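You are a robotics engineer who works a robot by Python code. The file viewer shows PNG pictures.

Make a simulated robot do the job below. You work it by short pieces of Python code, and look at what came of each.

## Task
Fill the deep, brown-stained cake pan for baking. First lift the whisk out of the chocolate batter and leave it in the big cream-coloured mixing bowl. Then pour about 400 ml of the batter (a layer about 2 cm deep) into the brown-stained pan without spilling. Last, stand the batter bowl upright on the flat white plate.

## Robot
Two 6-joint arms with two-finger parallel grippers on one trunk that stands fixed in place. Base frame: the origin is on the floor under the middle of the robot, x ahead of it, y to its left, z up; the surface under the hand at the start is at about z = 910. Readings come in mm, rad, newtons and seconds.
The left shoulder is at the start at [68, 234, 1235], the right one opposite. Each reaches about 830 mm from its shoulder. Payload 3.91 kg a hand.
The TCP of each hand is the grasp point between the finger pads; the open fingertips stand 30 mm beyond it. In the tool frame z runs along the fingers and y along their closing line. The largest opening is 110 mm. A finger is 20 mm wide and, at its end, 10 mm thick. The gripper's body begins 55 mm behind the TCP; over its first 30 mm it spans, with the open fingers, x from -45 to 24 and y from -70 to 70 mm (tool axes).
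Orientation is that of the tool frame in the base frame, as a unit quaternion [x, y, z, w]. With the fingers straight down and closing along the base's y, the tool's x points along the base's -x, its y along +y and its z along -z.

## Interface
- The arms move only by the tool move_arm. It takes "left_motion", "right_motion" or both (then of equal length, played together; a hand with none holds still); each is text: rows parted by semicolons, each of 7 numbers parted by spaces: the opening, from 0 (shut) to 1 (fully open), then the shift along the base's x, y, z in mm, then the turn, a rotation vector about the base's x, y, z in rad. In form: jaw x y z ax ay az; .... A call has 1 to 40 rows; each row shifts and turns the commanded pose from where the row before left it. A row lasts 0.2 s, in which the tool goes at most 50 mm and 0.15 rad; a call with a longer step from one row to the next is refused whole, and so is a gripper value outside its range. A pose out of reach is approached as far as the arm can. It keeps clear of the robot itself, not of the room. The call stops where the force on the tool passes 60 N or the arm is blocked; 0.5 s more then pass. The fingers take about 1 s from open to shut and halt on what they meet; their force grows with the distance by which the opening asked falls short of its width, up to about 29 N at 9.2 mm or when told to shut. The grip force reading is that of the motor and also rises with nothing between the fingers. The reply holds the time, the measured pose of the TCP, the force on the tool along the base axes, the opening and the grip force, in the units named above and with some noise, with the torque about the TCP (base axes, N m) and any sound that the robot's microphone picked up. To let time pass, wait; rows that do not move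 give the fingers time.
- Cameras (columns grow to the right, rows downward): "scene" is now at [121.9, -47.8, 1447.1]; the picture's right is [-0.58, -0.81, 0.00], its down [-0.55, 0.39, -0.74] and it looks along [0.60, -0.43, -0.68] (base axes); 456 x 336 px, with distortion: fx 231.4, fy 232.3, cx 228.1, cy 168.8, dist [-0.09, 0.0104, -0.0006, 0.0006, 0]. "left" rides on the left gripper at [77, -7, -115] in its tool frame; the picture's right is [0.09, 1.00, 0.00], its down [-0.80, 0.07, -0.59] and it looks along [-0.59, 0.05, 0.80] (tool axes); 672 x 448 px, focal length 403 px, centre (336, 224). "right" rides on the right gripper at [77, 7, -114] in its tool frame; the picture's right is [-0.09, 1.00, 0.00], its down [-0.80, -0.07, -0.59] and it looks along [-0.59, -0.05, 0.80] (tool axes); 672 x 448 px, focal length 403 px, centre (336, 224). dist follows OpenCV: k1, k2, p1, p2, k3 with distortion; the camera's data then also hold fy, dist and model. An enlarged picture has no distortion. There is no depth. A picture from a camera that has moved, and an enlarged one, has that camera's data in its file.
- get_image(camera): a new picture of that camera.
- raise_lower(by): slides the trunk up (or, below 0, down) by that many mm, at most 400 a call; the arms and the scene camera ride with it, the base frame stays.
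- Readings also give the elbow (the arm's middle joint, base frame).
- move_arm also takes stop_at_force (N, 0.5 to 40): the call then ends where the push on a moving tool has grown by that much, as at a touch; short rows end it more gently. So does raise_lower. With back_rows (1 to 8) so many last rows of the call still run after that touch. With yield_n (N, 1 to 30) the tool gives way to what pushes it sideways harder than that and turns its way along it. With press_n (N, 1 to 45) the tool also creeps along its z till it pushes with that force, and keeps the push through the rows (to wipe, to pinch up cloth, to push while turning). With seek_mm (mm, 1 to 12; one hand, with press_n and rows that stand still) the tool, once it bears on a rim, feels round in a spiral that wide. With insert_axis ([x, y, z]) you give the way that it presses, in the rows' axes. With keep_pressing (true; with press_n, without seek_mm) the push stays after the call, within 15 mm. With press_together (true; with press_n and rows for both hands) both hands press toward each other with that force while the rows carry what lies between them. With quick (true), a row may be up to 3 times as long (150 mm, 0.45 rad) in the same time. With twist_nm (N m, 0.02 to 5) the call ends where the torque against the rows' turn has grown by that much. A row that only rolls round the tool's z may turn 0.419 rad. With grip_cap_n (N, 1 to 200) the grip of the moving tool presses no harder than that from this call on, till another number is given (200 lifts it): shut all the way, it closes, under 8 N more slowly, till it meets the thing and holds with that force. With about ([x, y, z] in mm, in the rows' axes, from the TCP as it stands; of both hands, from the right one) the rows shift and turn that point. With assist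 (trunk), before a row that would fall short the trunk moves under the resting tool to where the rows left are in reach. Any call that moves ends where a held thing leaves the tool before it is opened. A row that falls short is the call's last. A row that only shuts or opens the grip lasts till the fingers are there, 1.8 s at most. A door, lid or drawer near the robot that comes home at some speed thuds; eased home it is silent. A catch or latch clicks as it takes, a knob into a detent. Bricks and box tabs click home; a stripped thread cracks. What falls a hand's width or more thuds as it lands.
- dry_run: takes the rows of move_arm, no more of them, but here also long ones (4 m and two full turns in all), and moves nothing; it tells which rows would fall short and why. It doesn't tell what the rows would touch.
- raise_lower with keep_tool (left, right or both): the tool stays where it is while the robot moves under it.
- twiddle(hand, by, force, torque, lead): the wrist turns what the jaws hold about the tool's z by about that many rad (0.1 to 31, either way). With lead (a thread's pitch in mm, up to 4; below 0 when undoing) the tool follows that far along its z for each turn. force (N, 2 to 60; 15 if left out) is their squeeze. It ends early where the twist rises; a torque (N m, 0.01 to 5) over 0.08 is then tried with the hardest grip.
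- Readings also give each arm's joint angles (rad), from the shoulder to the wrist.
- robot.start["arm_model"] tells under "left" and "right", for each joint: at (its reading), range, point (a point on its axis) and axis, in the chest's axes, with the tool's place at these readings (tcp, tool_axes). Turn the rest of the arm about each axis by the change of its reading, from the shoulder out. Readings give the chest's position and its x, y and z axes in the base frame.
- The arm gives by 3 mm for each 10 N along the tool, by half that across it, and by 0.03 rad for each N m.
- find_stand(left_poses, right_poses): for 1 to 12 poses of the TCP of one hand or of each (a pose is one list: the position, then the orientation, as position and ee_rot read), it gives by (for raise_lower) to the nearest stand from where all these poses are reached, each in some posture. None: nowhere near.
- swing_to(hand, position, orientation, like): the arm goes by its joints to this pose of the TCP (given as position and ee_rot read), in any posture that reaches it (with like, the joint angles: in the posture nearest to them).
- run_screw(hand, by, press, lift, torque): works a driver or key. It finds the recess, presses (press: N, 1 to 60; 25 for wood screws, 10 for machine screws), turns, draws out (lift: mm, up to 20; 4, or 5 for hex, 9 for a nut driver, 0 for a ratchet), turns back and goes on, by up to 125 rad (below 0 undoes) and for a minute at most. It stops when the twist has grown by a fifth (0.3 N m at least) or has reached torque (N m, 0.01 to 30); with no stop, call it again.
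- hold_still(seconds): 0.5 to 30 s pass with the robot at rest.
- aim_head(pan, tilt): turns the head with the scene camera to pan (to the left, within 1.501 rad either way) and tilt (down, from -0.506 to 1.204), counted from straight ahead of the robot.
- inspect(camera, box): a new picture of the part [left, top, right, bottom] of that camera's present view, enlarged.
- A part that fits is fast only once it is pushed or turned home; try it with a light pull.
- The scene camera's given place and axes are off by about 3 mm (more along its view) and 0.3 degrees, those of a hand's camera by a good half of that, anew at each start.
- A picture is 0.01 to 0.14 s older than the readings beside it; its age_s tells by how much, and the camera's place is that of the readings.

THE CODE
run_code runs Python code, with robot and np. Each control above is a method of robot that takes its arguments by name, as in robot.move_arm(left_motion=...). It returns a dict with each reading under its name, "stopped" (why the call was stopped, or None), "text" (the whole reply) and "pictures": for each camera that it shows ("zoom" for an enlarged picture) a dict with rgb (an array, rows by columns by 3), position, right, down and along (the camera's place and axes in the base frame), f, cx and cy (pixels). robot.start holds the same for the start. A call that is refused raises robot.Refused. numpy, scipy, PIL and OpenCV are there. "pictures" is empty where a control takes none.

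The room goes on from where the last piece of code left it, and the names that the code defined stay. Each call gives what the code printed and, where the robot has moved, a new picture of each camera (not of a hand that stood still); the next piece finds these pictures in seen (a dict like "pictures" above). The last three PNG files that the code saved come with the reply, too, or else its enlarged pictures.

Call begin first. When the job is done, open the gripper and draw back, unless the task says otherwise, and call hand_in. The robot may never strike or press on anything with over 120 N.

Request:
begin()

```text
The code runs in /workdir/runs/start0.
clock: 0.0
left_position: [469.4, 640.8, 1275.9]
left_ee_rot: [0.0, 1.0, 0.0, 0.0]
left_contact_force: [0.0, 0.2, 0.1]
left_wrist_torque: [0.04, 0.04, 0.02]
left_opening: 110.2
left_gripper_force: 0.1
left_joint angles: [-0.791, 2.51, 0.0, 0.7, -0.377, 1.602, 2.496]
left_elbow: [238.8, 462.5, 1437.6]
right_position: [251.0, -350.7, 1278.0]
right_ee_rot: [0.0, 1.0, -0.001, 0.0]
right_contact_force: [1.0, 0.2, 0.5]
right_wrist_torque: [0.0, 0.01, 0.02]
right_opening: 109.9
right_gripper_force: 0.1
right_joint angles: [0.843, 1.906, 0.0, 2.297, -0.723, 1.916, -2.183]
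right_elbow: [83.5, -562.8, 1356.7]
trunk travel left (down, up): [-725.0, 215.0]
chest position: [2.4, 1.4, 1229.0]
chest axes: [[1.0, 0.0002, -0.0027], [-0.0002, 1.0, -0.0003], [0.0027, 0.0003, 1.0]]
head pan, tilt: [-0.62, 0.74]
at 0 s; pictures: scene, right, left
```

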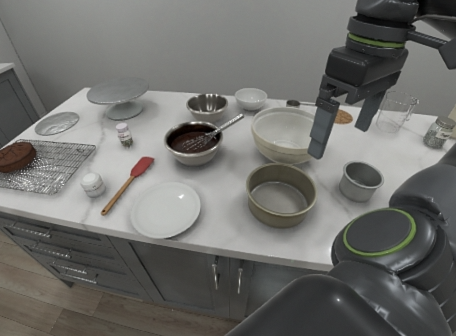

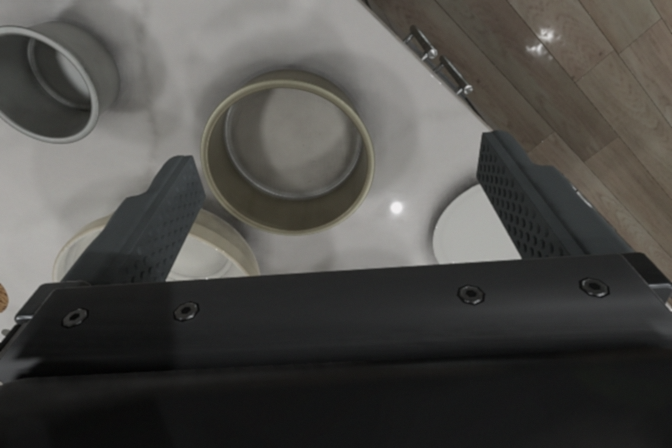

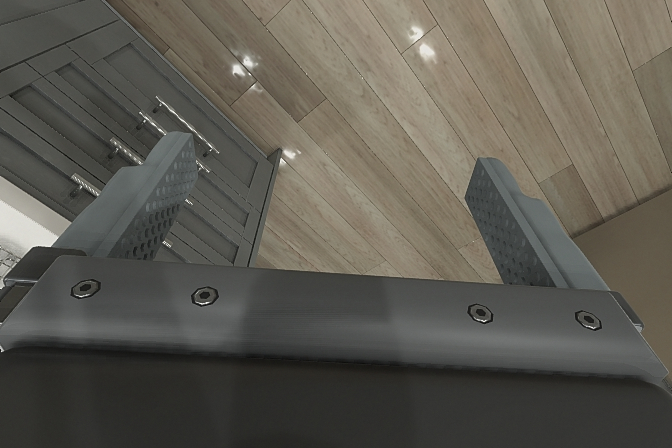

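```python
import json
print(robot.start.keys())
print(robot.start["arm_model"])
for k,p in robot.start["pictures"].items():
    print(k,{a:b for a,b in p.items() if a!='rgb'})
r=robot.inspect(camera="scene",box=[140,80,280,180])
r2=robot.inspect(camera="scene",box=[230,90,400,240])
r3=robot.inspect(camera="scene",box=[60,130,240,260])
print(r['text'])
print({a:b for a,b in r['pictures']['zoom'].items() if a!='rgb'}, r['pictures']['zoom']['rgb'].shape)
```

```text
dict_keys(['stopped', 'text', 'clock', 'left_position', 'left_ee_rot', 'left_contact_force', 'left_wrist_torque', 'left_opening', 'left_gripper_force', 'left_joint angles', 'left_elbow', 'right_position', 'right_ee_rot', 'right_contact_force', 'right_wrist_torque', 'right_opening', 'right_gripper_force', 'right_joint angles', 'right_elbow', 'trunk travel left (down, up)', 'chest position', 'chest axes', 'head pan, tilt', 'pictures', 'arm_model'])
{'left': {'at': [-0.79133, 2.50926, 0.0, 0.70058, -0.37699, 1.60151, 2.49547], 'range': [[-1.15192, 2.96706], [-0.40143, 2.56563], [0.0, 0.0], [0.03491, 2.51327], [-2.86234, 2.86234], [-2.00713, 2.00713], [-3.00197, 3.00197]], 'point': [[76.6, 164.6, 0.4], [64.3, 233.3, 5.4], [111.6, 300.3, 71.1], [235.9, 460.0, 210.5], [305.1, 521.3, 232.3], [462.5, 639.8, 239.2], [462.8, 639.8, 184.2]], 'axis': [[0.0007, -0.9688, -0.2477], [0.7048, 0.1762, -0.6872], [0.0, 0.0, 0.0], [-0.5483, 0.75, -0.37], [-0.7985, -0.601, -0.0349], [-0.6013, 0.799, -0.0024], [-0.0047, -0.0006, 1.0]], 'slides': [False, False, False, False, False, False, False], 'tcp': [463.4, 639.9, 49.2], 'tool_axes': [[-1.0, 0.001, -0.0047], [0.0009, 1.0, 0.0006], [0.0047, 0.0006, -1.0]]}, 'right': {'at': [0.84282, 1.90677, 0.0, 2.29773, -0.72309, 1.91602, -2.18306], 'range': [[-1.15192, 2.96706], [-0.40143, 2.56563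], [0.0, 0.0], [0.03491, 2.51327], [-2.86234, 2.86234], [-2.00713, 2.00713], [-3.00197, 3.00197]], 'point': [[76.6, -165.4, 0.3], [89.5, -234.0, 6.0], [82.7, -333.9, 37.6], [80.1, -563.2, 125.9], [137.9, -503.5, 171.8], [244.2, -351.7, 239.2], [244.5, -351.7, 184.2]], 'axis': [[-0.0007, -0.969, 0.2471], [-0.6633, -0.1845, -0.7252], [0.0, 0.0, 0.0], [-0.7455, 0.247, 0.619], [0.5388, 0.77, 0.3417], [-0.8185, 0.5745, -0.0038], [0.0051, 0.0007, -1.0]], 'slides': [False, False, False, False, False, False, False], 'tcp': [245.2, -351.6, 49.2], 'tool_axes': [[-1.0, -0.0003, -0.0051], [-0.0003, 1.0, 0.0007], [0.0051, 0.0007, -1.0]]}}
scene {'position': array([ 121.9,  -47.8, 1447.1]), 'right': array([-0.5798, -0.8147,  0.0019]), 'down': array([-0.5517,  0.391 , -0.7367]), 'along': array([ 0.5995, -0.4282, -0.6762]), 'f': 231.4, 'cx': 228.1, 'cy': 168.8, 'fy': 232.3, 'dist': array([-0.09  ,  0.0104, -0.0006,  0.0006,  0.    ]), 'model': 'radial', 'age_s': 0.12}
right {'position': array([ 174.7, -343.6, 1392.1]), 'right': array([8.620e-02, 9.963e-01, 7.000e-04]), 'down': array([ 0.8008, -0.0696,  0.5948]), 'along': array([ 0.5926, -0.0507, -0.8038]), 'f': 403.0, 'cx': 336.0, 'cy': 224.0, 'age_s': 0.091}
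left {'position': array([ 393.6,  634.8, 1390.2]), 'right': array([-8.710e-02,  9.962e-01, -9.000e-04]), 'down': array([0.8011, 0.0706, 0.5944]), 'along': array([ 0.5921,  0.0511, -0.8043]), 'f': 403.0, 'cx': 336.0, 'cy': 224.0, 'age_s': 0.096}
3.18 times; it has an f, cx and cy of its own
{'position': array([ 121.9,  -47.8, 1447.1]), 'right': array([-0.5798, -0.8147,  0.0019]), 'down': array([-0.5517,  0.391 , -0.7367]), 'along': array([ 0.5995, -0.4282, -0.6762]), 'f': 736.2, 'cx': 287.9, 'cy': 293.3, 'age_s': 0.12} (334, 456, 3)
at 0 s; pictures: 002_zoom.png, 003_zoom.png, 004_zoom.png
```

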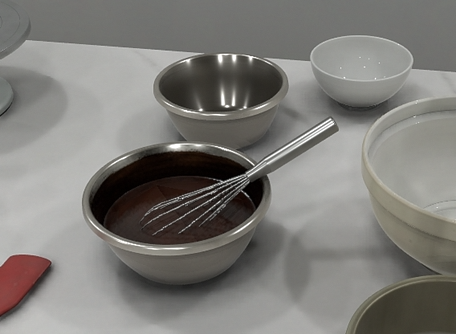

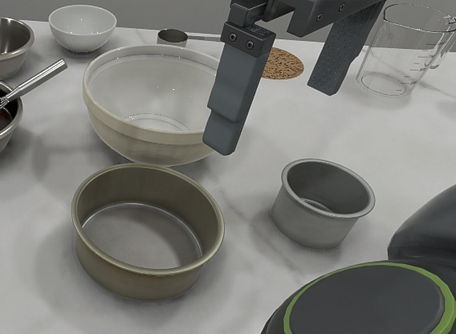

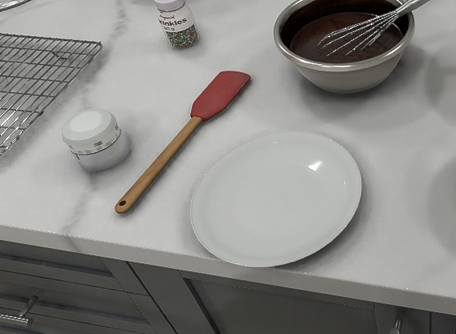

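```python
import cv2
from PIL import Image
from scipy.spatial.transform import Rotation as R
from scipy.optimize import least_squares
np.set_printoptions(precision=3,suppress=True,linewidth=150)
def ray(p,u,v):
    fx=p['f']; fy=p.get('fy',fx)
    if 'dist' in p and p['dist'] is not None:
        K=np.array([[fx,0,p['cx']],[0,fy,p['cy']],[0,0,1.]])
        xy=cv2.undistortPoints(np.array([[[u,v]]],float),K,np.array(p['dist'],float))[0,0]
    else:
        xy=np.array([(u-p['cx'])/fx,(v-p['cy'])/fy])
    d=xy[0]*np.array(p['right'])+xy[1]*np.array(p['down'])+np.array(p['along'])
    return d/np.linalg.norm(d)
def onz(p,u,v,z):
    d=ray(p,u,v); o=np.array(p['position']); return o+d*(z-o[2])/d[2]
def proj(p,X):
    X=np.atleast_2d(X)-np.array(p['position'])
    z=X@np.array(p['along']); x=X@np.array(p['right'])/z; y=X@np.array(p['down'])/z
    if 'dist' in p and p['dist'] is not None:
        k1,k2,p1,p2,k3=p['dist']; r2=x*x+y*y
        f=1+k1*r2+k2*r2**2+k3*r2**3
        x,y=x*f+2*p1*x*y+p2*(r2+2*x*x), y*f+p1*(r2+2*y*y)+2*p2*x*y
    return np.c_[p['f']*x+p['cx'],p.get('fy',p['f'])*y+p['cy']]
def tri(obs):
    A=np.zeros((3,3));b=np.zeros(3)
    for p,u,v in obs:
        d=ray(p,u,v);M=np.eye(3)-np.outer(d,d);A+=M;b+=M@np.array(p['position'])
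    X=np.linalg.solve(A,b)
    return X,[float(np.linalg.norm(np.cross(X-np.array(p['position']),ray(p,u,v)))) for p,u,v in obs]
S0=robot.start['pictures']['scene'];R0=robot.start['pictures']['right']
Z1=r['pictures']['zoom'];Z2=r2['pictures']['zoom'];Z3=r3['pictures']['zoom']
print('batter',onz(Z1,177,198,1000),onz(Z1,83,205,1000),onz(Z1,271,190,1000))
print('whisk end',onz(Z1,333,124,1060),onz(Z1,250,175,1010))
print('cream',onz(Z2,160,90,1020))
print('pan',onz(Z2,148,217,990),onz(R0,287,157,990))
print('pan tri',tri([(Z2,148,217),(R0,287,157)]))
print('small pan',tri([(Z2,328,188),(R0,40,85)]))
print('plate',onz(Z3,276,198,925),onz(Z3,191,215,925),onz(Z3,362,185,925))
print('edge',onz(S0,0,210,910),onz(S0,330,265,910))
```

```text
batter [ 705.283 -321.766 1000.   ] [ 750.367 -236.519 1000.   ] [ 660.585 -410.211 1000.   ]
whisk end [ 649.718 -481.777 1060.   ] [ 684.417 -399.638 1010.   ]
cream [ 548.381 -601.088 1020.   ]
pan [ 379.155 -410.095  990.   ] [ 374.68  -414.984  990.   ]
pan tri (array([ 381.535, -416.498,  981.228]), [2.2426488302497627, 2.2426488302497676])
small pan (array([ 274.936, -643.566,  992.856]), [0.14094707380448107, 0.14094707380457136])
plate [ 548.315 -134.347  925.   ] [582.075 -45.216 925.   ] [ 506.573 -226.591  925.   ]
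edge [854.886 303.401 910.   ] [ 175.491 -390.04   910.   ]
at 0 s; pictures: none, as the robot has not moved
```

```python
last=dict(robot.start)
def upd(r):
    global last
    for k,v in r.items():
        if k not in('pictures',): last[k]=v
    return r
def pose(h='right'):
    return np.array(last[h+'_position'],float),R.from_quat(last[h+'_ee_rot'])
def show(r,h='right'):
    print('t',r.get('clock'),'stop',r.get('stopped'),'pos',r.get(h+'_position'),'q',r.get(h+'_ee_rot'),'F',r.get(h+'_contact_force'),'T',r.get(h+'_wrist_torque'),'open',r.get(h+'_opening'),'gf',r.get(h+'_gripper_force'))
    print('   joints',r.get(h+'_joint angles'),'elbow',r.get(h+'_elbow'), [ (k,r[k]) for k in r if 'sound' in k or 'hear' in k])
def fmt(rows): return '; '.join(' '.join('%.5f'%x for x in row) for row in rows)
def rows_to(p0,r0,p1,r1,jaw,step=30,astep=0.1,n=None,smooth=False):
    dp=np.array(p1,float)-p0; dr=(r1*r0.inv()).as_rotvec()
    if n is None: n=max(1,int(np.ceil(max(np.linalg.norm(dp)/step,np.linalg.norm(dr)/astep)*(1.57 if smooth else 1))))
    if smooth:
        s=(1-np.cos(np.linspace(0,np.pi,n+1)))/2; w=np.diff(s)
    else: w=np.ones(n)/n
    return [[jaw,*(dp*k),*(dr*k)] for k in w]
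def go(p1,r1=None,jaw=1,h='right',step=30,astep=0.1,smooth=False,dry=False,**kw):
    p0,r0=pose(h)
    if r1 is None: r1=r0
    rows=rows_to(p0,r0,p1,r1,jaw,step,astep,smooth=smooth)
    if dry:
        r=robot.dry_run(**{h+'_motion':fmt(rows_to(p0,r0,p1,r1,jaw,n=min(40,len(rows))))}); print(r['text']); return r
    for i in range(0,len(rows),40):
        r=upd(robot.move_arm(**{h+'_motion':fmt(rows[i:i+40])},**kw))
        if r['stopped']: break
    show(r,h); return r
def frame(z,y):
    z=np.array(z,float);z/=np.linalg.norm(z);y=np.array(y,float);y-=z*(y@z);y/=np.linalg.norm(y)
    return R.from_matrix(np.c_[np.cross(y,z),y,z])
DOWN=R.from_quat([0,1,0,0])
def yaw(a): return R.from_rotvec([0,0,np.radians(a)])
def save(p,name,scale=1):
    im=Image.fromarray(p['rgb'] if isinstance(p,dict) else p)
    if scale!=1: im=im.resize((int(im.width*scale),int(im.height*scale)),Image.BICUBIC)
    im.save(name)
go([540,-330,1250],DOWN,dry=True)
r=go([540,-330,1250],DOWN)
print(r['text'])
```

```text
right hand would fall short: row 4, 5, 6, 7, 8, 9, 10 (row 4: joint 2 at its end (1 is at the shoulder); short by 28.0 mm and 0.0 rad; no clear posture reaches the last pose from here; with assist the robot looks for a place from which the rows are in reach)
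t 2.2 stop None pos [337.0, -345.8, 1268.1] q [0.0, 1.0, -0.001, 0.0] F [0.5, 0.8, 0.3] T [0.0, -0.01, -0.01] open 109.9 gf 0.0
   joints [0.175, 2.546, 0.0, 2.098, -0.607, 1.3, -2.803] elbow [64.1, -428.8, 1519.1] []
clock: 2.2
left_position: [469.4, 641.2, 1276.0]
left_ee_rot: [0.001, 1.0, 0.0, -0.001]
left_contact_force: [1.0, 0.0, -0.2]
left_wrist_torque: [0.01, 0.0, -0.02]
left_opening: 110.2
left_gripper_force: 0.0
left_joint angles: [-0.794, 2.51, 0.0, 0.698, -0.375, 1.602, 2.494]
left_elbow: [238.8, 462.5, 1437.6]
right_position: [337.0, -345.8, 1268.1]
right_ee_rot: [0.0, 1.0, -0.001, 0.0]
right_contact_force: [0.5, 0.8, 0.3]
right_wrist_torque: [0.0, -0.01, -0.01]
right_opening: 109.9
right_gripper_force: 0.0
right_joint angles: [0.175, 2.546, 0.0, 2.098, -0.607, 1.3, -2.803]
right_elbow: [64.1, -428.8, 1519.1]
right hand out of reach, approached as far as the arm can: row 4 (row 4: joint 2 at its end (1 is at the shoulder); short by 29.0 mm and 0.0 rad)
right joints allow a turn about the tool's z of: [5.76, -0.175]
trunk travel left (down, up): [-725.0, 215.0]
chest position: [2.3, 1.6, 1229.5]
chest axes: [[1.0, 0.0, -0.0026], [0.0, 1.0, -0.0005], [0.0026, 0.0005, 1.0]]
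head pan, tilt: [-0.62, 0.74]
at 2 s; pictures: scene, right
```

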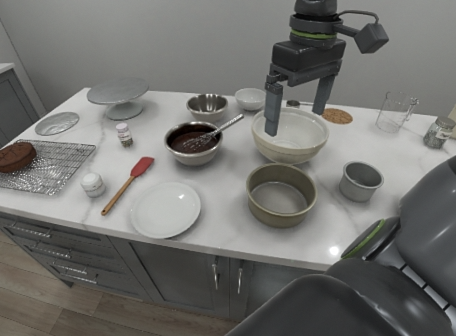

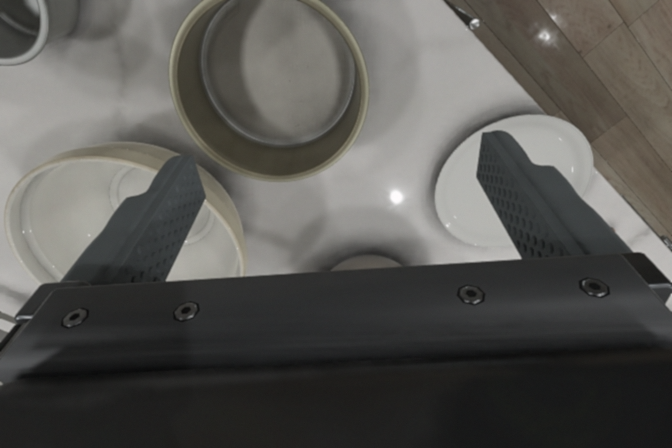

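```python
R1=seen['right'];S1=seen['scene']
AM=robot.start['arm_model']
IDX=[0,1,3,4,5,6]
def rodr(a,t):
    K=np.array([[0,-a[2],a[1]],[a[2],0,-a[0]],[-a[1],a[0],0]]);return np.eye(3)+np.sin(t)*K+(1-np.cos(t))*K@K
def chest(dz=0):
    return np.array(last['chest position'])+[0,0,dz],np.array(last['chest axes']).T
def fk(h,q,dz=0,full=False):
    m=AM[h];Rm=np.eye(3);t=np.zeros(3);pts=[];axs=[]
    for i in IDX:
        a=np.array(m['axis'][i]);a=a/np.linalg.norm(a);p=np.array(m['point'][i])
        pts.append(Rm@p+t);axs.append(Rm@a)
        Q=rodr(a,q[i]-m['at'][i]); t=Rm@(p-Q@p)+t; Rm=Rm@Q
    c,C=chest(dz)
    P=C@(Rm@np.array(m['tcp'])+t)+c; O=C@Rm@np.array(m['tool_axes']).T
    if full: return P,O,np.array(pts)@C.T+c,np.array(axs)@C.T
    return P,O
def ik(h,p,rot,q0,dz=0,it=60,lim=True):
    q=np.array(q0,float).copy();rg=np.array(AM[h]['range']);T=rot.as_matrix()
    for _ in range(it):
        P,O,pts,axs=fk(h,q,dz,True)
        e=np.r_[(np.array(p)-P)/300,R.from_matrix(T@O.T).as_rotvec()]
        if np.linalg.norm(e)<1e-4:break
        J=np.r_[np.cross(axs,P-pts).T/300,axs.T]
        dq=J.T@np.linalg.solve(J@J.T+1e-4*np.eye(6),e)
        dq*=min(1,0.4/np.abs(dq).max())
        q[IDX]+=dq
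        if lim:q=np.clip(q,rg[:,0],rg[:,1])
    return q,np.linalg.norm(e)
def margin(h,q):
    rg=np.array(AM[h]['range']);return float(np.min(np.minimum(q-rg[:,0],rg[:,1]-q)[IDX]))
def ikall(h,p,rot,dz=0,n=25):
    rg=np.array(AM[h]['range']);rs=np.random.RandomState(0);out=[]
    for k in range(n):
        q,e=ik(h,p,rot,rs.uniform(rg[:,0],rg[:,1]),dz,it=50)
        if e<2e-3 and not any(np.abs(q-o).max()<0.05 for o in out): out.append(q)
    return out
print(fk('right',last['right_joint angles'],full=True))
import time
t=time.time()
for dz in (0,100,200):
    print(dz,ikall('right',[540,-330,1250],DOWN,dz))
print(time.time()-t)
```

```text
(array([ 333.146, -346.36 , 1268.502]), array([[-1.   , -0.001,  0.002],
       [-0.001,  1.   ,  0.   ],
       [-0.002,  0.   , -1.   ]]), array([[  78.901, -163.8  , 1229.684],
       [  81.943, -233.768, 1230.018],
       [  61.17 , -430.1  , 1519.604],
       [ 153.445, -409.594, 1510.848],
       [ 332.761, -346.412, 1458.505],
       [ 332.865, -346.429, 1403.504]]), array([[-0.   , -0.969,  0.248],
       [-0.985, -0.043, -0.169],
       [-0.13 ,  0.825,  0.55 ],
       [ 0.909,  0.321, -0.266],
       [-0.333,  0.943, -0.   ],
       [ 0.002,  0.   , -1.   ]]))
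0 []
100 []
200 []
2.9264042377471924
at 2 s; pictures: none, as the robot has not moved
```

```python
def wrist_sols(h,W,dz=0):
    # analytic-ish: solve q0,q1,q3 for wrist centre
    m=AM[h];rg=np.array(m['range']);c,C=chest(dz);w=C.T@(np.array(W,float)-c)
    a=[np.array(x)/max(1e-9,np.linalg.norm(x)) for x in m['axis']];p=[np.array(x) for x in m['point']]
    def f(q):
        x=p[5]
        for i,qq in ((3,q[2]),(1,q[1]),(0,q[0])): x=p[i]+rodr(a[i],qq-m['at'][i])@(x-p[i])
        return x-w
    out=[]
    for q0 in ([0.8,1.9,1.5],[0,0.5,1.5],[2,1.9,1.5],[2.5,.5,1.5],[-0.5,2.3,1.2]):
        s=least_squares(f,q0,bounds=(rg[[0,1,3],0],rg[[0,1,3],1]),xtol=1e-4,ftol=1e-6)
        if np.linalg.norm(s.fun)<1 and not any(np.abs(s.x-o).max()<0.05 for o in out): out.append(s.x)
    return out
for z in (1440,1340,1240,1140,1040,940):
    print('z',z)
    for y in (-100,-200,-300,-400,-500,-600):
        print(y,' | '.join('%-34s'%(';'.join('%.1f,%.1f,%.1f'%tuple(s) for s in wrist_sols('right',[x,y,z]))) for x in (300,400,500,600)))
```

```text
z 1440
-100 1.4,-0.2,2.3                       | 1.3,-0.1,2.0                       | 1.3,0.0,1.6                        | 1.5,0.1,1.2                       
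-200 1.4,0.4,2.4                        | 1.3,0.3,2.1                        | 1.3,0.3,1.7                        | 1.4,0.3,1.3                       
-300 1.2,1.0,2.3                        | 1.1,0.8,2.0                        | 1.2,0.6,1.7                        | 1.3,0.5,1.2                       
-400                                    | 1.0,1.2,1.9;-0.1,2.6,1.9           | 1.1,0.9,1.6                        | 1.3,0.7,1.1                       
-500                                    | 0.8,1.4,1.7;-0.1,2.3,1.6           | 1.1,1.0,1.3                        | 1.4,0.8,0.8                       
-600                                    | 0.8,1.5,1.4;-0.2,2.2,1.3           | 1.2,1.1,1.0                        |                                   
z 1340
-100                                    | 1.0,-0.3,2.1                       | 1.1,-0.1,1.8                       | 1.2,0.0,1.3                       
-200                                    | 1.0,0.2,2.2                        | 1.0,0.2,1.8                        | 1.1,0.2,1.4                       
-300 0.8,1.0,2.5                        | 0.8,0.7,2.2                        | 0.9,0.6,1.8                        | 1.1,0.5,1.4                       
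-400                                    | 0.6,1.2,2.1;-0.3,2.5,2.0           | 0.9,0.9,1.7                        | 1.1,0.7,1.3                       
-500                                    | 0.4,1.5,1.8;-0.2,2.2,1.8           | 0.8,1.1,1.5                        | 1.1,0.8,1.0                       
-600                                    | 0.3,1.6,1.5;-0.3,2.1,1.5           | 0.8,1.2,1.2;-0.9,2.6,1.0           | 1.3,0.9,0.5                       
z 1240
-100                                    |                                    | 0.8,-0.2,1.8                       | 1.0,-0.1,1.4                      
-200                                    | 0.7,0.1,2.3                        | 0.8,0.1,1.9                        | 0.9,0.2,1.4                       
-300                                    | 0.6,0.6,2.2                        | 0.7,0.5,1.9                        | 0.9,0.4,1.4                       
-400                                    | 0.4,1.1,2.1                        | 0.6,0.8,1.7                        | 0.9,0.6,1.3                       
-500                                    | 0.2,1.4,1.9;-0.6,2.3,1.8           | 0.6,1.0,1.5                        | 0.9,0.8,1.1                       
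-600                                    | 0.1,1.5,1.6;-0.7,2.2,1.5           | 0.6,1.1,1.2                        | 1.1,0.9,0.6                       
z 1140
-100                                    |                                    | 0.6,-0.3,1.8                       | 0.8,-0.1,1.3                      
-200                                    | 0.4,-0.0,2.2                       | 0.6,0.1,1.8                        | 0.8,0.1,1.4                       
-300 0.1,0.6,2.5                        | 0.3,0.5,2.2                        | 0.5,0.4,1.8                        | 0.7,0.3,1.4                       
-400 -0.2,1.3,2.3;-0.9,2.5,2.3          | 0.2,0.9,2.1                        | 0.5,0.7,1.7                        | 0.7,0.6,1.2                       
-500                                    | 0.1,1.2,1.8;-1.0,2.5,1.8           | 0.4,0.9,1.5                        | 0.8,0.7,1.0                       
-600                                    | 0.1,1.3,1.5                        | 0.5,1.0,1.2                        | 1.0,0.8,0.4                       
z 1040
-100                                    |                                    | 0.4,-0.3,1.6                       | 0.7,-0.1,1.1                      
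-200 -0.1,-0.3,2.3                      | 0.2,-0.1,2.0                       | 0.4,0.0,1.7                        | 0.7,0.1,1.2                       
-300 -0.1,0.4,2.3                       | 0.1,0.3,2.0                        | 0.4,0.3,1.7                        | 0.6,0.3,1.2                       
-400 -0.2,0.8,2.2                       | 0.1,0.7,1.9                        | 0.4,0.6,1.6                        | 0.7,0.5,1.1                       
-500 -0.3,1.2,1.9                       | 0.0,0.9,1.7                        | 0.4,0.8,1.3                        | 0.7,0.6,0.8                       
-600 -0.4,1.3,1.6                       | 0.1,1.1,1.4                        | 0.5,0.9,1.0                        |                                   
z 940
-100                                    |                                    | 0.4,-0.2,1.4                       | 0.7,-0.1,0.8                      
-200 -0.3,-0.2,2.1                      | 0.0,-0.1,1.8                       | 0.3,-0.0,1.4                       | 0.6,0.1,0.9                       
-300 -0.2,0.2,2.0                       | 0.0,0.2,1.8                        | 0.3,0.2,1.4                        | 0.6,0.2,0.9                       
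-400 -0.3,0.6,1.9                       | 0.0,0.5,1.7                        | 0.3,0.5,1.3                        | 0.7,0.4,0.7                       
-500 -0.3,0.8,1.7                       | 0.0,0.7,1.4                        | 0.4,0.6,1.1                        |                                   
-600 -0.2,1.0,1.4                       | 0.1,0.9,1.1                        | 0.5,0.7,0.6                        |
at 2 s; pictures: none, as the robot has not moved
```

```python
r=upd(robot.raise_lower(by=200));show(r);print(r['chest position'],r['trunk travel left (down, up)'])
S2=robot.get_image(camera='scene')['pictures']['scene']
def tilt(yawdeg,pitch,roll=0):
    # fingers down, leaned forward by pitch, heading yawdeg, rolled about tool z
    return yaw(yawdeg)*R.from_rotvec([0,-np.radians(pitch),0])*DOWN*R.from_rotvec([0,0,np.radians(roll)])
for P,Q in [([600,-330,1230],tilt(0,0)),([620,-330,1230],tilt(0,15)),([620,-330,1230],tilt(0,15,180)),([620,-330,1200],tilt(0,30,180))]:
    print(P,Q.as_matrix()[:,2],ikall('right',P,Q))
```

```text
t 5.2 stop None pos [338.4, -346.2, 1467.4] q [0.0, 1.0, -0.001, 0.0] F [-0.2, -0.1, 0.1] T [0.01, -0.01, 0.0] open 109.9 gf 0.1
   joints [0.176, 2.546, 0.0, 2.101, -0.607, 1.3, -2.801] elbow [61.5, -430.0, 1719.2] []
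[3.9, 0.2, 1429.5] [-925.0, 15.0]
[600, -330, 1230] [ 0.  0. -1.] []
[620, -330, 1230] [ 0.259  0.    -0.966] []
[620, -330, 1230] [ 0.259 -0.    -0.966] []
[620, -330, 1200] [ 0.5    0.    -0.866] [array([ 0.596,  0.483,  0.   ,  1.719, -2.684,  1.76 ,  0.205]), array([ 0.595,  0.484,  0.   ,  1.719,  0.459, -1.76 , -2.936])]
at 5 s; pictures: scene, right, left
```

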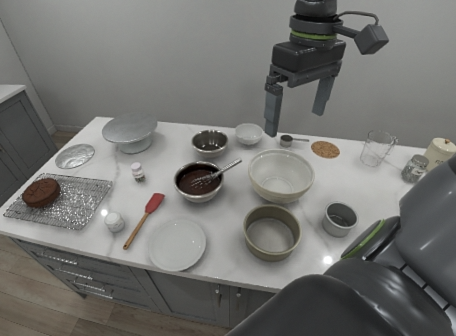

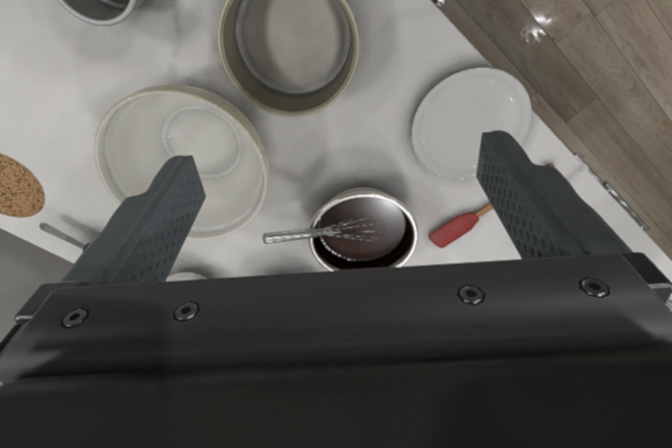

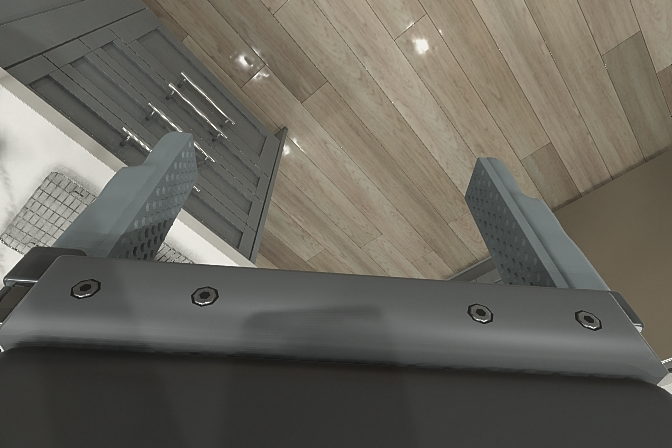

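```python
R2=seen['right']
def zoom(cam,box):
    return robot.inspect(camera=cam,box=[int(b) for b in box])['pictures']['zoom']
Za=zoom('right',[255,170,435,290])
Zb=zoom('scene',[165,145,255,211])
Zc=zoom('scene',[225,140,325,270])
print(Za['rgb'].shape,Zb['rgb'].shape,Zc['rgb'].shape)
save(Za,'a.png',1.5);save(Zb,'b.png',2);save(Zc,'c.png',2)
```

```text
(448, 672, 3) (334, 456, 3) (334, 456, 3)
at 5 s; pictures: a.png, b.png, c.png
```

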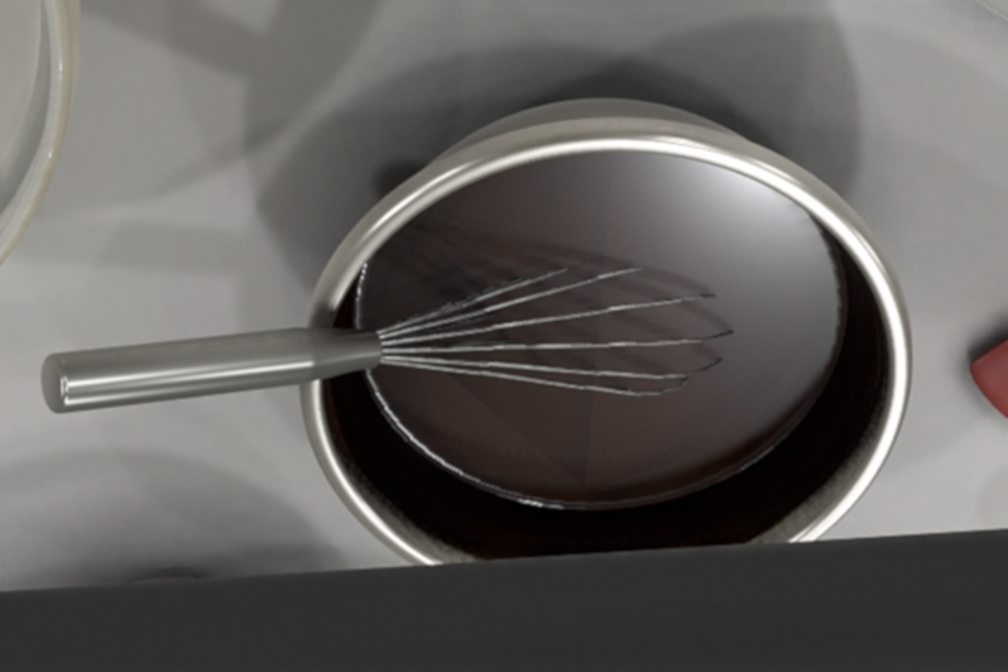

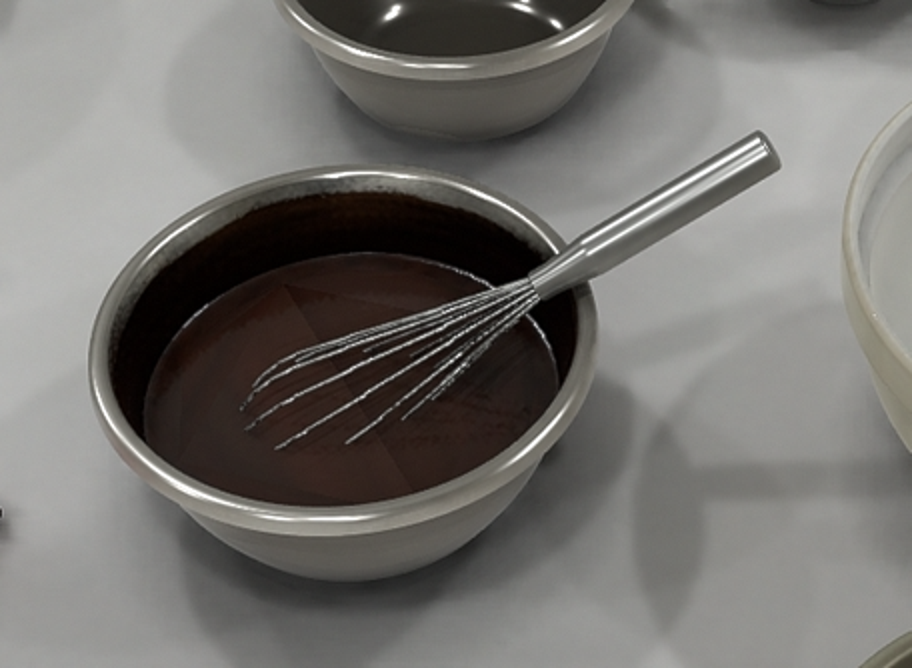

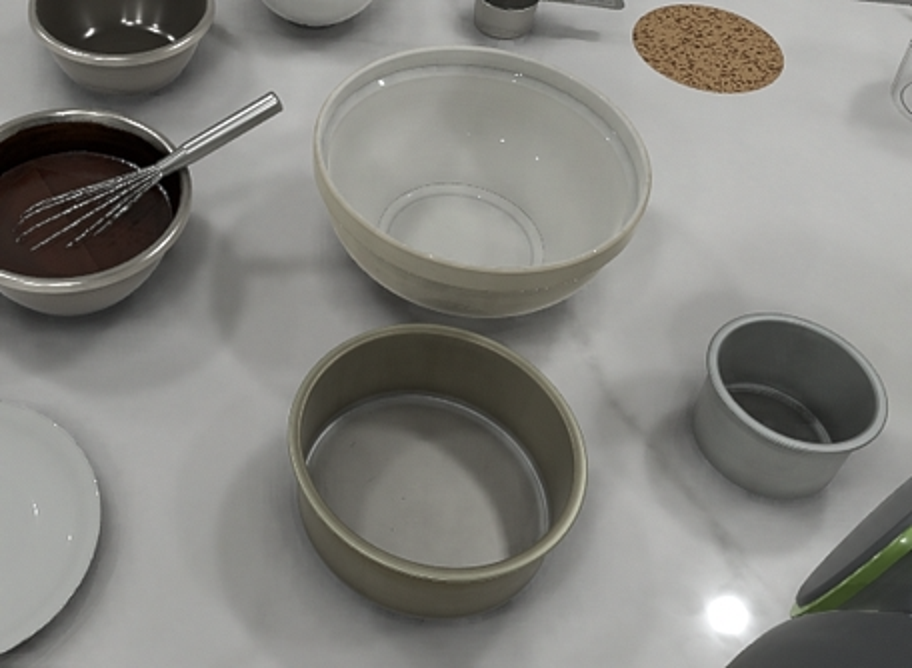

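```python
def fitc(views,x0,fixz=None):
    def res(x):
        z=x[2] if fixz is None else fixz
        return np.array([np.hypot(*(onz(p,u/s,v/s,z)[:2]-x[:2]))-x[3] for p,s,pts in views for u,v in pts]+([x[2]-fixz] if fixz is not None else []))
    s=least_squares(res,x0);return s.x,float(np.sqrt(np.mean(s.fun**2)))
vb=[(Zb,2,[(88,365),(108,300),(160,242),(250,187),(370,164),(480,183),(560,233),(598,320),(587,380),(115,445)]),
    (Za,1.5,[(302,370),(318,290),(400,185),(500,135),(620,118),(750,140),(850,215),(910,350),(892,440),(820,540),(405,557),(328,470)]),
    (Z1,1,[(83,205),(271,195),(177,142),(110,165),(240,155)])]
print('batter rim',fitc(vb,[705,-322,1000,95]))
vl=[(Zb,2,[(145,420),(165,350),(220,295),(290,263),(370,252),(450,268),(530,315),(557,375)]),
    (Za,1.5,[(357,300),(375,390),(440,465),(520,502),(600,510),(700,490),(790,425),(843,320),(835,245)]),
    (Z1,1,[(104,222),(130,190),(185,176),(240,190)])]
print('batter level',fitc(vl,[705,-322,960,80]))
print('whisk end',tri([(Zb,768/2,150/2),(Za,52/1.5,383/1.5),(Z1,333,124)]))
print('whisk neck',tri([(Zb,535/2,287/2),(Za,380/1.5,348/1.5),(Z1,247,178)]))
vp=[(Zc,2,[(289,425),(310,365),(360,333),(420,323),(500,345),(560,395),(587,470),(570,530)]),
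    (R0,1,[(202,150),(225,98),(287,79),(350,105),(375,165),(350,215),(295,235),(230,212)]),
    (R1,1,[(170,70),(185,130),(230,170),(280,181),(340,157),(369,90),(355,35)]),
    (R2,1,[(218,30),(230,78),(285,114),(340,88),(358,40)]),
    (Z2,1,[(71,210),(95,172),(140,163),(200,185),(225,230)])]
print('pan rim',fitc(vp,[381,-416,985,90]))
vpf=[(Zc,2,[(310,450),(350,408),(410,393),(480,410),(530,455),(550,510)]),
    (R0,1,[(225,135),(240,172),(295,199),(345,180),(362,140)]),
    (R1,1,[(202,60),(220,115),(280,146),(335,120),(355,70)])]
print('pan floor',fitc(vpf,[381,-416,912,85]))
vc=[(Zc,2,[(314,150),(340,85),(400,53),(460,45),(550,65),(620,110),(651,185),(630,235)]),
    (R2,1,[(94,150),(120,102),(175,86),(235,112),(269,175),(250,218),(210,237)]),
    (Z2,1,[(83,85),(105,53),(160,45),(215,57)])]
print('cream rim',fitc(vc,[548,-601,1020,130]))
vpl=[(R2,1,[(412,125),(430,87),(480,67),(520,85),(532,115),(455,179),(422,160)]),
     (R1,1,[(435,195),(460,143),(530,115),(580,130),(594,160),(470,245),(443,228)]),
     (Z3,1,[(191,215),(215,165),(290,131),(345,148),(362,185),(335,238),(260,267),(205,248)])]
print('plate rim',fitc(vpl,[548,-134,925,100]))
```

```text
batter rim (array([ 725.039, -331.683,  994.894,  100.205]), 3.217409467524648)
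batter level (array([ 729.671, -332.192,  955.998,   84.859]), 3.1669055919518967)
whisk end (array([ 670.338, -498.252, 1046.424]), [2.0850700698760973, 2.8391649657556277, 1.251715678094708])
whisk neck (array([ 700.068, -404.221,  999.041]), [2.7171425691450204, 4.575607039691834, 2.8029219221219517])
pan rim (array([ 387.422, -416.013,  988.986,   97.11 ]), 1.4884927592015327)
pan floor (array([ 384.09 , -413.881,  931.97 ,   83.686]), 1.1898598280020871)
cream rim (array([ 538.735, -597.519, 1039.088,  128.822]), 2.069345940959673)
plate rim (array([ 550.812, -138.22 ,  934.399,   98.532]), 2.79546075188219)
at 5 s; pictures: none, as the robot has not moved
```

```python
PAN=np.array([386.,-416.])
def bowl_grasp(u_az,lean,flip):
    # tool pose in the bowl's frame (origin rim centre, z up); grasp at azimuth u_az
    u=np.array([np.cos(np.radians(u_az)),np.sin(np.radians(u_az)),0]);l=np.radians(lean)
    z=-np.sin(l)*u-np.cos(l)*np.array([0,0,1.])
    return 94*u+np.array([0,0,-4.]),frame(z,u*flip)
def pour_pose(v_az,th,alpha,flip,lean=33,back=25):
    Rb=yaw(v_az)*R.from_rotvec([0,np.radians(th),0])
    v=yaw(v_az).apply([1,0,0]);lipz=989+12+max(35,85*np.cos(np.radians(th))-45*np.sin(np.radians(th)))
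    lip=np.r_[PAN-back*v[:2],lipz]
    c=lip-Rb.apply([100,0,0]);gp,gr=bowl_grasp(alpha,lean,flip)
    return c+Rb.apply(gp),Rb*gr
def wrist_angles(h,P,Q,dz):
    W=np.array(P)-190*Q.apply([0,0,1]);out=[]
    for s in wrist_sols(h,W,dz):
        q=np.array([s[0],s[1],0,s[2],0,0,0]);_,_,pts,axs=fk(h,q,dz,True)
        fa=axs[3]*np.sign(axs[3]@(pts[4]-pts[2]))
        out.append((s,np.arccos(fa@Q.apply([0,0,1])),pts[2]))
    return out
t=time.time()
for alpha in (180,):
  for dz in (15,-200,-350):
    for v_az in range(-180,180,30):
        line=[]
        for th in (0,25,40,58):
            P,Q=pour_pose(v_az,th,alpha,1)
            w=wrist_angles('right',P,Q,dz)
            line.append('%-34s'%';'.join('%.1f,%.1f,%.1f/%.2f'%(*s,a) for s,a,e in w))
        print(alpha,dz,v_az,'|'.join(line))
print(time.time()-t)
```

```text
180 15 -180                                   |0.8,0.5,1.1/2.03                  |0.6,0.7,1.5/1.94                  |0.3,0.9,1.9/1.67                  
180 15 -150 0.9,0.2,0.8/2.13                  |0.7,0.3,1.4/2.20                  |0.5,0.5,1.7/2.08                  |0.3,0.8,2.0/1.70                  
180 15 -120 0.5,-0.1,1.4/2.25                 |0.5,0.1,1.8/2.38                  |0.4,0.3,2.0/2.26                  |0.3,0.8,2.1/1.79                  
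180 15 -90                                   |0.3,-0.2,2.2/2.43                 |0.3,0.3,2.2/2.44                  |0.2,0.8,2.2/1.89                  
180 15 -60                                   |                                  |0.1,0.4,2.5/2.45                  |0.1,0.9,2.2/1.98                  
180 15 -30                                   |                                  |                                  |0.0,1.1,2.3/2.05                  
180 15 0                                   |                                  |                                  |-0.1,1.2,2.2/2.08;-0.9,2.5,2.2/0.75
180 15 30                                   |                                  |                                  |-0.1,1.3,2.2/2.07;-0.8,2.4,2.1/0.87
180 15 60 -0.6,1.4,1.3/1.06                 |                                  |                                  |-0.0,1.3,2.1/2.02;-0.9,2.4,2.0/0.80
180 15 90 0.3,1.1,0.6/1.79                  |0.0,1.3,1.4/1.56                  |-0.0,1.3,1.7/1.58;-1.1,2.4,1.6/0.46|0.1,1.2,2.0/1.92;-0.9,2.5,1.9/0.60
180 15 120                                   |0.5,1.0,1.1/1.84                  |0.3,1.0,1.5/1.76                  |0.2,1.1,1.9/1.80                  
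180 15 150                                   |0.7,0.8,1.0/1.92                  |0.5,0.8,1.4/1.84                  |0.3,1.0,1.9/1.70                  
180 -200 -180 1.3,0.5,0.3/2.29                  |1.1,0.7,1.2/2.43                  |1.0,0.8,1.5/2.33                  |0.8,1.1,1.9/2.04                  
180 -200 -150 1.1,0.3,1.1/2.65                  |1.0,0.5,1.5/2.62                  |1.0,0.7,1.7/2.45                  |0.8,1.0,1.9/2.02                  
180 -200 -120 0.9,-0.0,1.7/2.72                 |1.0,0.3,1.9/2.87                  |0.9,0.6,2.0/2.58                  |0.8,1.0,2.0/2.01                  
180 -200 -90                                   |0.9,0.1,2.3/3.07                  |0.9,0.6,2.3/2.57                  |0.8,1.1,2.1/1.98                  
180 -200 -60                                   |                                  |0.9,0.9,2.5/2.28                  |0.7,1.3,2.2/1.98;-0.1,2.5,2.2/1.17
180 -200 -30                                   |                                  |                                  |0.6,1.5,2.2/2.02;0.1,2.2,2.2/1.54 
180 -200 0                                   |                                  |                                  |                                  
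180 -200 30                                   |                                  |                                  |                                  
180 -200 60                                   |                                  |                                  |                                  
180 -200 90 0.3,1.4,1.0/2.01                  |0.1,1.7,1.4/1.71;-0.3,2.0,1.4/1.42|                                  |0.5,1.6,1.9/2.18;-0.1,2.2,1.9/1.46
180 -200 120                                   |0.8,1.2,1.1/2.25;-1.0,2.6,1.0/1.33|0.7,1.3,1.5/2.16;-0.6,2.5,1.4/1.03|0.6,1.3,1.9/2.15;-0.2,2.4,1.8/1.03
180 -200 150                                   |1.0,0.9,1.0/2.33                  |0.9,1.0,1.4/2.25                  |0.7,1.2,1.9/2.08;-0.3,2.5,1.8/0.73
180 -350 -180                                   |1.5,0.7,0.9/2.56                  |1.4,0.8,1.3/2.54                  |1.3,1.0,1.6/2.40                  
180 -350 -150 1.4,0.4,1.0/2.80                  |1.4,0.5,1.2/2.77                  |1.4,0.7,1.5/2.65                  |1.3,1.0,1.7/2.36                  
180 -350 -120 1.2,0.1,1.6/2.88                  |1.4,0.4,1.7/2.99                  |1.3,0.6,1.7/2.71                  |1.3,1.0,1.8/2.32                  
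180 -350 -90 1.2,-0.2,2.1/2.58                 |1.4,0.3,2.0/2.84                  |1.4,0.6,2.0/2.59                  |1.3,1.0,1.8/2.27                  
180 -350 -60                                   |1.5,0.5,2.4/2.46                  |1.4,0.9,2.2/2.35                  |1.3,1.1,1.9/2.26                  
180 -350 -30                                   |0.9,2.3,2.4/1.61;1.4,1.4,2.5/2.16 |0.6,2.3,2.2/1.70;1.3,1.4,2.2/2.23 |0.2,2.5,1.9/1.86;1.2,1.2,1.9/2.37 
180 -350 0                                   |                                  |                                  |0.3,2.4,1.8/2.06;1.2,1.3,1.9/2.60 
180 -350 30                                   |                                  |                                  |0.3,2.3,1.8/2.10;1.1,1.4,1.8/2.90 
180 -350 60                                   |                                  |                                  |1.1,1.4,1.7/2.98;0.2,2.4,1.7/1.90 
180 -350 90 0.8,1.5,0.8/2.38;-0.9,2.3,0.7/1.92|0.9,1.5,1.2/2.42;-0.2,2.2,1.1/1.71|1.0,1.5,1.4/2.50;-0.0,2.3,1.3/1.65|1.2,1.3,1.6/2.76;0.0,2.5,1.6/1.59 
180 -350 120                                   |1.3,1.1,0.8/2.50                  |1.2,1.2,1.2/2.51;-0.5,2.6,1.1/1.44|1.2,1.2,1.6/2.57;-0.1,2.5,1.5/1.29
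180 -350 150                                   |1.5,0.9,0.7/2.45                  |1.3,1.0,1.2/2.49                  |1.3,1.1,1.6/2.46                  
7.610979318618774
at 5 s; pictures: none, as the robot has not moved
```

```python
def wsol(h,W,dz,q0=(0.4,0.6,1.6)):
    m=AM[h];rg=np.array(m['range'])[[0,1,3]];q=np.array(q0,float)
    for _ in range(30):
        _,_,pts,axs=fk(h,[q[0],q[1],0,q[2],0,0,0],dz,True)
        e=W-pts[4]
        if np.linalg.norm(e)<0.5: break
        J=np.cross(axs[:3],pts[4]-pts[:3]).T
        dq=J.T@np.linalg.solve(J@J.T+100*np.eye(3),e);dq*=min(1,0.4/np.abs(dq).max());q=np.clip(q+dq,rg[:,0],rg[:,1])
    if np.linalg.norm(e)>1.5: return None
    fa=axs[3]*np.sign(axs[3]@(pts[4]-pts[2]))
    return q,fa,pts[2]
t=time.time()
for dz in (15,):
  print('dz',dz); print('     ',' '.join('%5d'%a for a in range(90,271,15)))
  for v_az in range(-180,180,15):
    line=[]
    for alpha in range(90,271,15):
        worst=0
        for th in (15,28,42,56):
            P,Q=pour_pose(v_az,th,alpha,1);z=Q.apply([0,0,1])
            s=wsol('right',P-190*z,dz)
            if s is None: worst=None;break
            worst=max(worst,np.arccos(s[1]@z))
        line.append('    -' if worst is None else '%5.2f'%worst)
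    print('%5d'%v_az,' '.join(line))
print(time.time()-t)
```

```text
dz 15
         90   105   120   135   150   165   180   195   210   225   240   255   270
 -180  1.54  1.72  1.82  1.87  1.90  1.96  2.02  2.07  2.10  2.11  2.07  1.98  1.84
 -165  1.72  1.84  1.91  1.95  1.99  2.05  2.11  2.15  2.16  2.12  2.03  1.89  1.73
 -150  1.86  1.95  2.00  2.06  2.11  2.17  2.21  2.22  2.19  2.10  1.95  1.78  1.63
 -135  1.99  2.06  2.12  2.18  2.24  2.28  2.30  2.27  2.19  2.03  1.84  1.68  1.57
 -120  2.12  2.19  2.25  2.31  2.36  2.38  2.37  2.32  2.19  2.02  1.83  1.64  1.54
 -105  2.25  2.33  2.39  2.44  2.46  2.48  2.44  2.35     -     -     -     -  1.44
  -90  2.40  2.47  2.52  2.54  2.57  2.56  2.48     -     -     -     -     -  1.17
  -75  2.54  2.59  2.63  2.67  2.65     -     -     -     -     -     -     -  0.83
  -60  2.66  2.71  2.74  2.74     -     -     -     -     -     -     -  0.90  1.19
  -45  2.83  2.86  2.86     -     -     -     -     -     -     -  0.97  1.28  1.56
  -30  2.95  2.99  3.01     -     -     -     -     -     -     -     -     -  1.92
  -15  2.83  2.85  2.91     -     -     -     -     -     -     -     -  2.03  2.24
    0  2.58  2.60     -     -     -     -     -     -     -     -     -  2.32  2.48
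   15  2.30     -     -     -     -     -     -     -     -     -  2.37  2.51  2.59
   30  2.04     -     -     -     -     -     -     -     -  2.37  2.51  2.58  2.58
   45  1.90  2.03  2.30     -     -     -     -     -  2.31  2.46  2.54  2.54  2.49
   60  1.72  1.88     -     -     -     -     -  2.16  2.36  2.46  2.49  2.46  2.40
   75  1.48  1.66     -     -     -     -  1.90  2.17  2.34  2.41  2.40  2.36  2.30
   90  1.25  1.33     -     -     -  1.49  1.87  2.14  2.28  2.33  2.31  2.25  2.19
  105  0.96  0.97  0.89     -  1.34  1.62  1.83  2.08  2.21  2.24  2.21  2.14  2.11
  120  0.63  0.68  1.02     -  1.60  1.78  1.87  2.03  2.14  2.16  2.10  2.08  2.09
  135  0.73  1.04  1.34  1.58  1.75  1.83  1.88  1.97  2.08  2.08  2.06  2.06  2.05
  150  1.05  1.33  1.57  1.73  1.81  1.83  1.92  1.98  2.03  2.05  2.05  2.05  2.01
  165  1.32  1.55  1.72  1.81  1.84  1.89  1.96  2.02  2.06  2.07  2.07  2.03  1.94
3.2501745223999023
at 5 s; pictures: none, as the robot has not moved
```

```python
WE=np.array([670.3,-498.3,1046.4]);WN=np.array([700.1,-404.2,999.0])
wa=(WE-WN)/np.linalg.norm(WE-WN);wn=np.cross([0,0,1.],wa);wn/=np.linalg.norm(wn);wd=np.cross(wn,wa)
if wd[2]>0: wd=-wd
print(wa,wn,wd)
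for phi in (20,30,40):
  for fl in (1,-1):
    z=np.cos(np.radians(phi))*wd+np.sin(np.radians(phi))*wn
    Q=frame(z,fl*np.cross(z,wa))
    G=WE-45*wa
    print(phi,fl,'x',Q.apply([1,0,0]),'z',z)
    for nm,P in (('grasp',G),('view',G-110*z),('up',G+[0,0,130]),('cream',G+[-170,-240,100])):
        print('   ',nm,ikall('right',P,Q,n=12))
```

```text
[-0.272 -0.859  0.433] [ 0.953 -0.302  0.   ] [-0.131 -0.413 -0.901]
20 1 x [-0.272 -0.859  0.433] z [ 0.203 -0.491 -0.847]
    grasp [array([ 0.809,  0.364,  0.   ,  0.666, -0.183, -1.253, -1.353])]
    view [array([ 0.738,  0.329,  0.   ,  1.17 , -0.202, -1.683, -1.409])]
    up [array([ 0.842,  0.443,  0.   ,  1.024, -0.112, -1.631, -1.467])]
    cream [array([ 0.363,  0.993,  0.   ,  1.178, -2.665,  1.365,  1.577]), array([ 0.363,  0.993,  0.   ,  1.178,  0.477, -1.365, -1.565])]
20 -1 x [ 0.272  0.859 -0.433] z [ 0.203 -0.491 -0.847]
    grasp [array([ 0.809,  0.364,  0.   ,  0.666, -0.183, -1.253,  1.788])]
    view [array([ 0.738,  0.329,  0.   ,  1.17 , -0.202, -1.683,  1.732])]
    up [array([ 0.842,  0.443,  0.   ,  1.024, -0.112, -1.631,  1.675])]
    cream [array([ 0.363,  0.993,  0.   ,  1.178, -2.665,  1.365, -1.565]), array([ 0.363,  0.993,  0.   ,  1.178,  0.477, -1.365,  1.577])]
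30 1 x [-0.272 -0.859  0.433] z [ 0.363 -0.508 -0.781]
    grasp [array([ 0.677,  0.361,  0.   ,  0.88 , -0.215, -1.166, -1.343])]
    view [array([ 0.584,  0.317,  0.   ,  1.393, -0.238, -1.582, -1.413])]
    up [array([ 0.733,  0.448,  0.   ,  1.197, -0.117, -1.525, -1.458])]
    cream [array([ 0.235,  1.035,  0.   ,  1.289, -2.626,  1.173,  1.652]), array([ 0.235,  1.035,  0.   ,  1.289,  0.516, -1.173, -1.489])]
30 -1 x [ 0.272  0.859 -0.433] z [ 0.363 -0.508 -0.781]
    grasp [array([ 0.677,  0.361,  0.   ,  0.88 , -0.215, -1.166,  1.799])]
    view [array([ 0.584,  0.317,  0.   ,  1.393, -0.238, -1.582,  1.729])]
    up [array([ 0.733,  0.447,  0.   ,  1.197, -0.117, -1.525,  1.684])]
    cream [array([ 0.235,  1.035,  0.   ,  1.289, -2.626,  1.174, -1.489]), array([ 0.235,  1.035,  0.   ,  1.289,  0.516, -1.173,  1.652])]
40 1 x [-0.272 -0.859  0.433] z [ 0.513 -0.51  -0.691]
    grasp [array([ 0.574,  0.358,  0.   ,  1.008, -0.259, -1.024, -1.316])]
    view [array([ 0.442,  0.305,  0.   ,  1.544, -0.278, -1.421, -1.403]), array([0.442, 0.304, 0.   , 1.544, 2.862, 1.421, 1.738])]
    up [array([ 0.635,  0.452,  0.   ,  1.323, -0.129, -1.383, -1.442])]
    cream [array([ 0.121,  1.065,  0.   ,  1.358, -2.633,  0.955,  1.73 ]), array([ 0.121,  1.065,  0.   ,  1.358,  0.509, -0.955, -1.411])]
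40 -1 x [ 0.272  0.859 -0.433] z [ 0.513 -0.51  -0.691]
    grasp [array([ 0.574,  0.358,  0.   ,  1.008, -0.259, -1.024,  1.825])]
    view [array([ 0.442,  0.305,  0.   ,  1.544, -0.278, -1.421,  1.738])]
    up [array([ 0.635,  0.452,  0.   ,  1.323, -0.129, -1.383,  1.7  ])]
    cream [array([ 0.121,  1.065,  0.   ,  1.358, -2.633,  0.955, -1.411]), array([ 0.121,  1.065,  0.   ,  1.358,  0.509, -0.955,  1.73 ])]
at 5 s; pictures: none, as the robot has not moved
```

```python
phi=30
wz=np.cos(np.radians(phi))*wd+np.sin(np.radians(phi))*wn
QW=frame(wz,np.cross(wz,wa));G=WE-45*wa
P=G+np.array([-60,20,190])
sol=ikall('right',P,QW,n=15);print(P,sol)
like=[s for s in sol if s[5]<0][0]
q0=np.array(last['right_joint angles'])
for s in np.linspace(0,1,9):
    Pp,O,pts,_=fk('right',q0+(like-q0)*s,full=True);print(Pp,pts[2],pts[4])
r=upd(robot.swing_to(hand='right',position=P.tolist(),orientation=QW.as_quat().tolist(),like=like.tolist()));show(r);print(r['text'])
```

```text
[ 622.547 -439.628 1216.92 ] [array([ 0.655,  0.494,  0.   ,  1.584, -0.07 , -1.836, -1.478])]
[ 334.017 -347.336 1467.949] [  62.729 -431.417 1719.681] [ 334.032 -347.257 1657.953]
[ 418.892 -319.184 1495.348] [  67.173 -498.334 1661.01 ] [ 339.726 -397.983 1649.052]
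[ 487.216 -325.892 1560.7  ] [  83.287 -547.533 1589.211] [ 352.    -442.701 1625.302]
[ 534.526 -382.419 1620.58 ] [ 110.727 -575.5   1510.131] [ 372.385 -476.204 1588.706]
[ 567.528 -472.365 1632.114] [ 147.656 -580.145 1429.965] [ 401.195 -493.577 1542.756]
[ 595.411 -555.704 1574.955] [ 190.897 -560.974 1354.703] [ 437.24  -490.744 1492.11 ]
[ 620.326 -589.124 1460.847] [ 236.233 -519.149 1289.623] [ 477.711 -464.983 1442.111]
[ 633.895 -548.193 1326.825] [ 278.822 -457.436 1238.866] [ 518.284 -415.371 1398.196]
[ 622.545 -439.626 1216.919] [ 313.691 -380.03  1205.128] [ 553.457 -343.081 1365.267]
t 10.8 stop None pos [622.9, -440.1, 1217.3] q [-0.603, 0.726, -0.329, -0.024] F [0.1, 0.4, -0.5] T [-0.01, 0.01, 0.01] open 109.9 gf 0.0
   joints [0.642, 0.503, 0.0, 1.604, -0.059, -1.841, -1.473] elbow [311.0, -384.3, 1201.8] []
clock: 10.8
left_position: [471.7, 642.5, 1475.2]
left_ee_rot: [0.001, 1.0, -0.001, -0.001]
left_contact_force: [0.6, 1.1, -0.3]
left_wrist_torque: [0.02, -0.01, 0.02]
left_opening: 110.2
left_gripper_force: 0.1
left_joint angles: [-0.778, 2.503, 0.0, 0.719, -0.387, 1.592, 2.501]
left_elbow: [238.8, 462.3, 1642.0]
right_position: [622.9, -440.1, 1217.3]
right_ee_rot: [-0.603, 0.726, -0.329, -0.024]
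right_contact_force: [0.1, 0.4, -0.5]
right_wrist_torque: [-0.01, 0.01, 0.01]
right_opening: 109.9
right_gripper_force: 0.0
right_joint angles: [0.642, 0.503, 0.0, 1.604, -0.059, -1.841, -1.473]
right_elbow: [311.0, -384.3, 1201.8]
trunk travel left (down, up): [-925.0, 15.0]
chest position: [6.6, 1.9, 1431.9]
chest axes: [[1.0, 0.0, -0.0043], [0.0, 1.0, -0.001], [0.0043, 0.001, 1.0]]
head pan, tilt: [-0.62, 0.74]
at 11 s; pictures: scene, right
```

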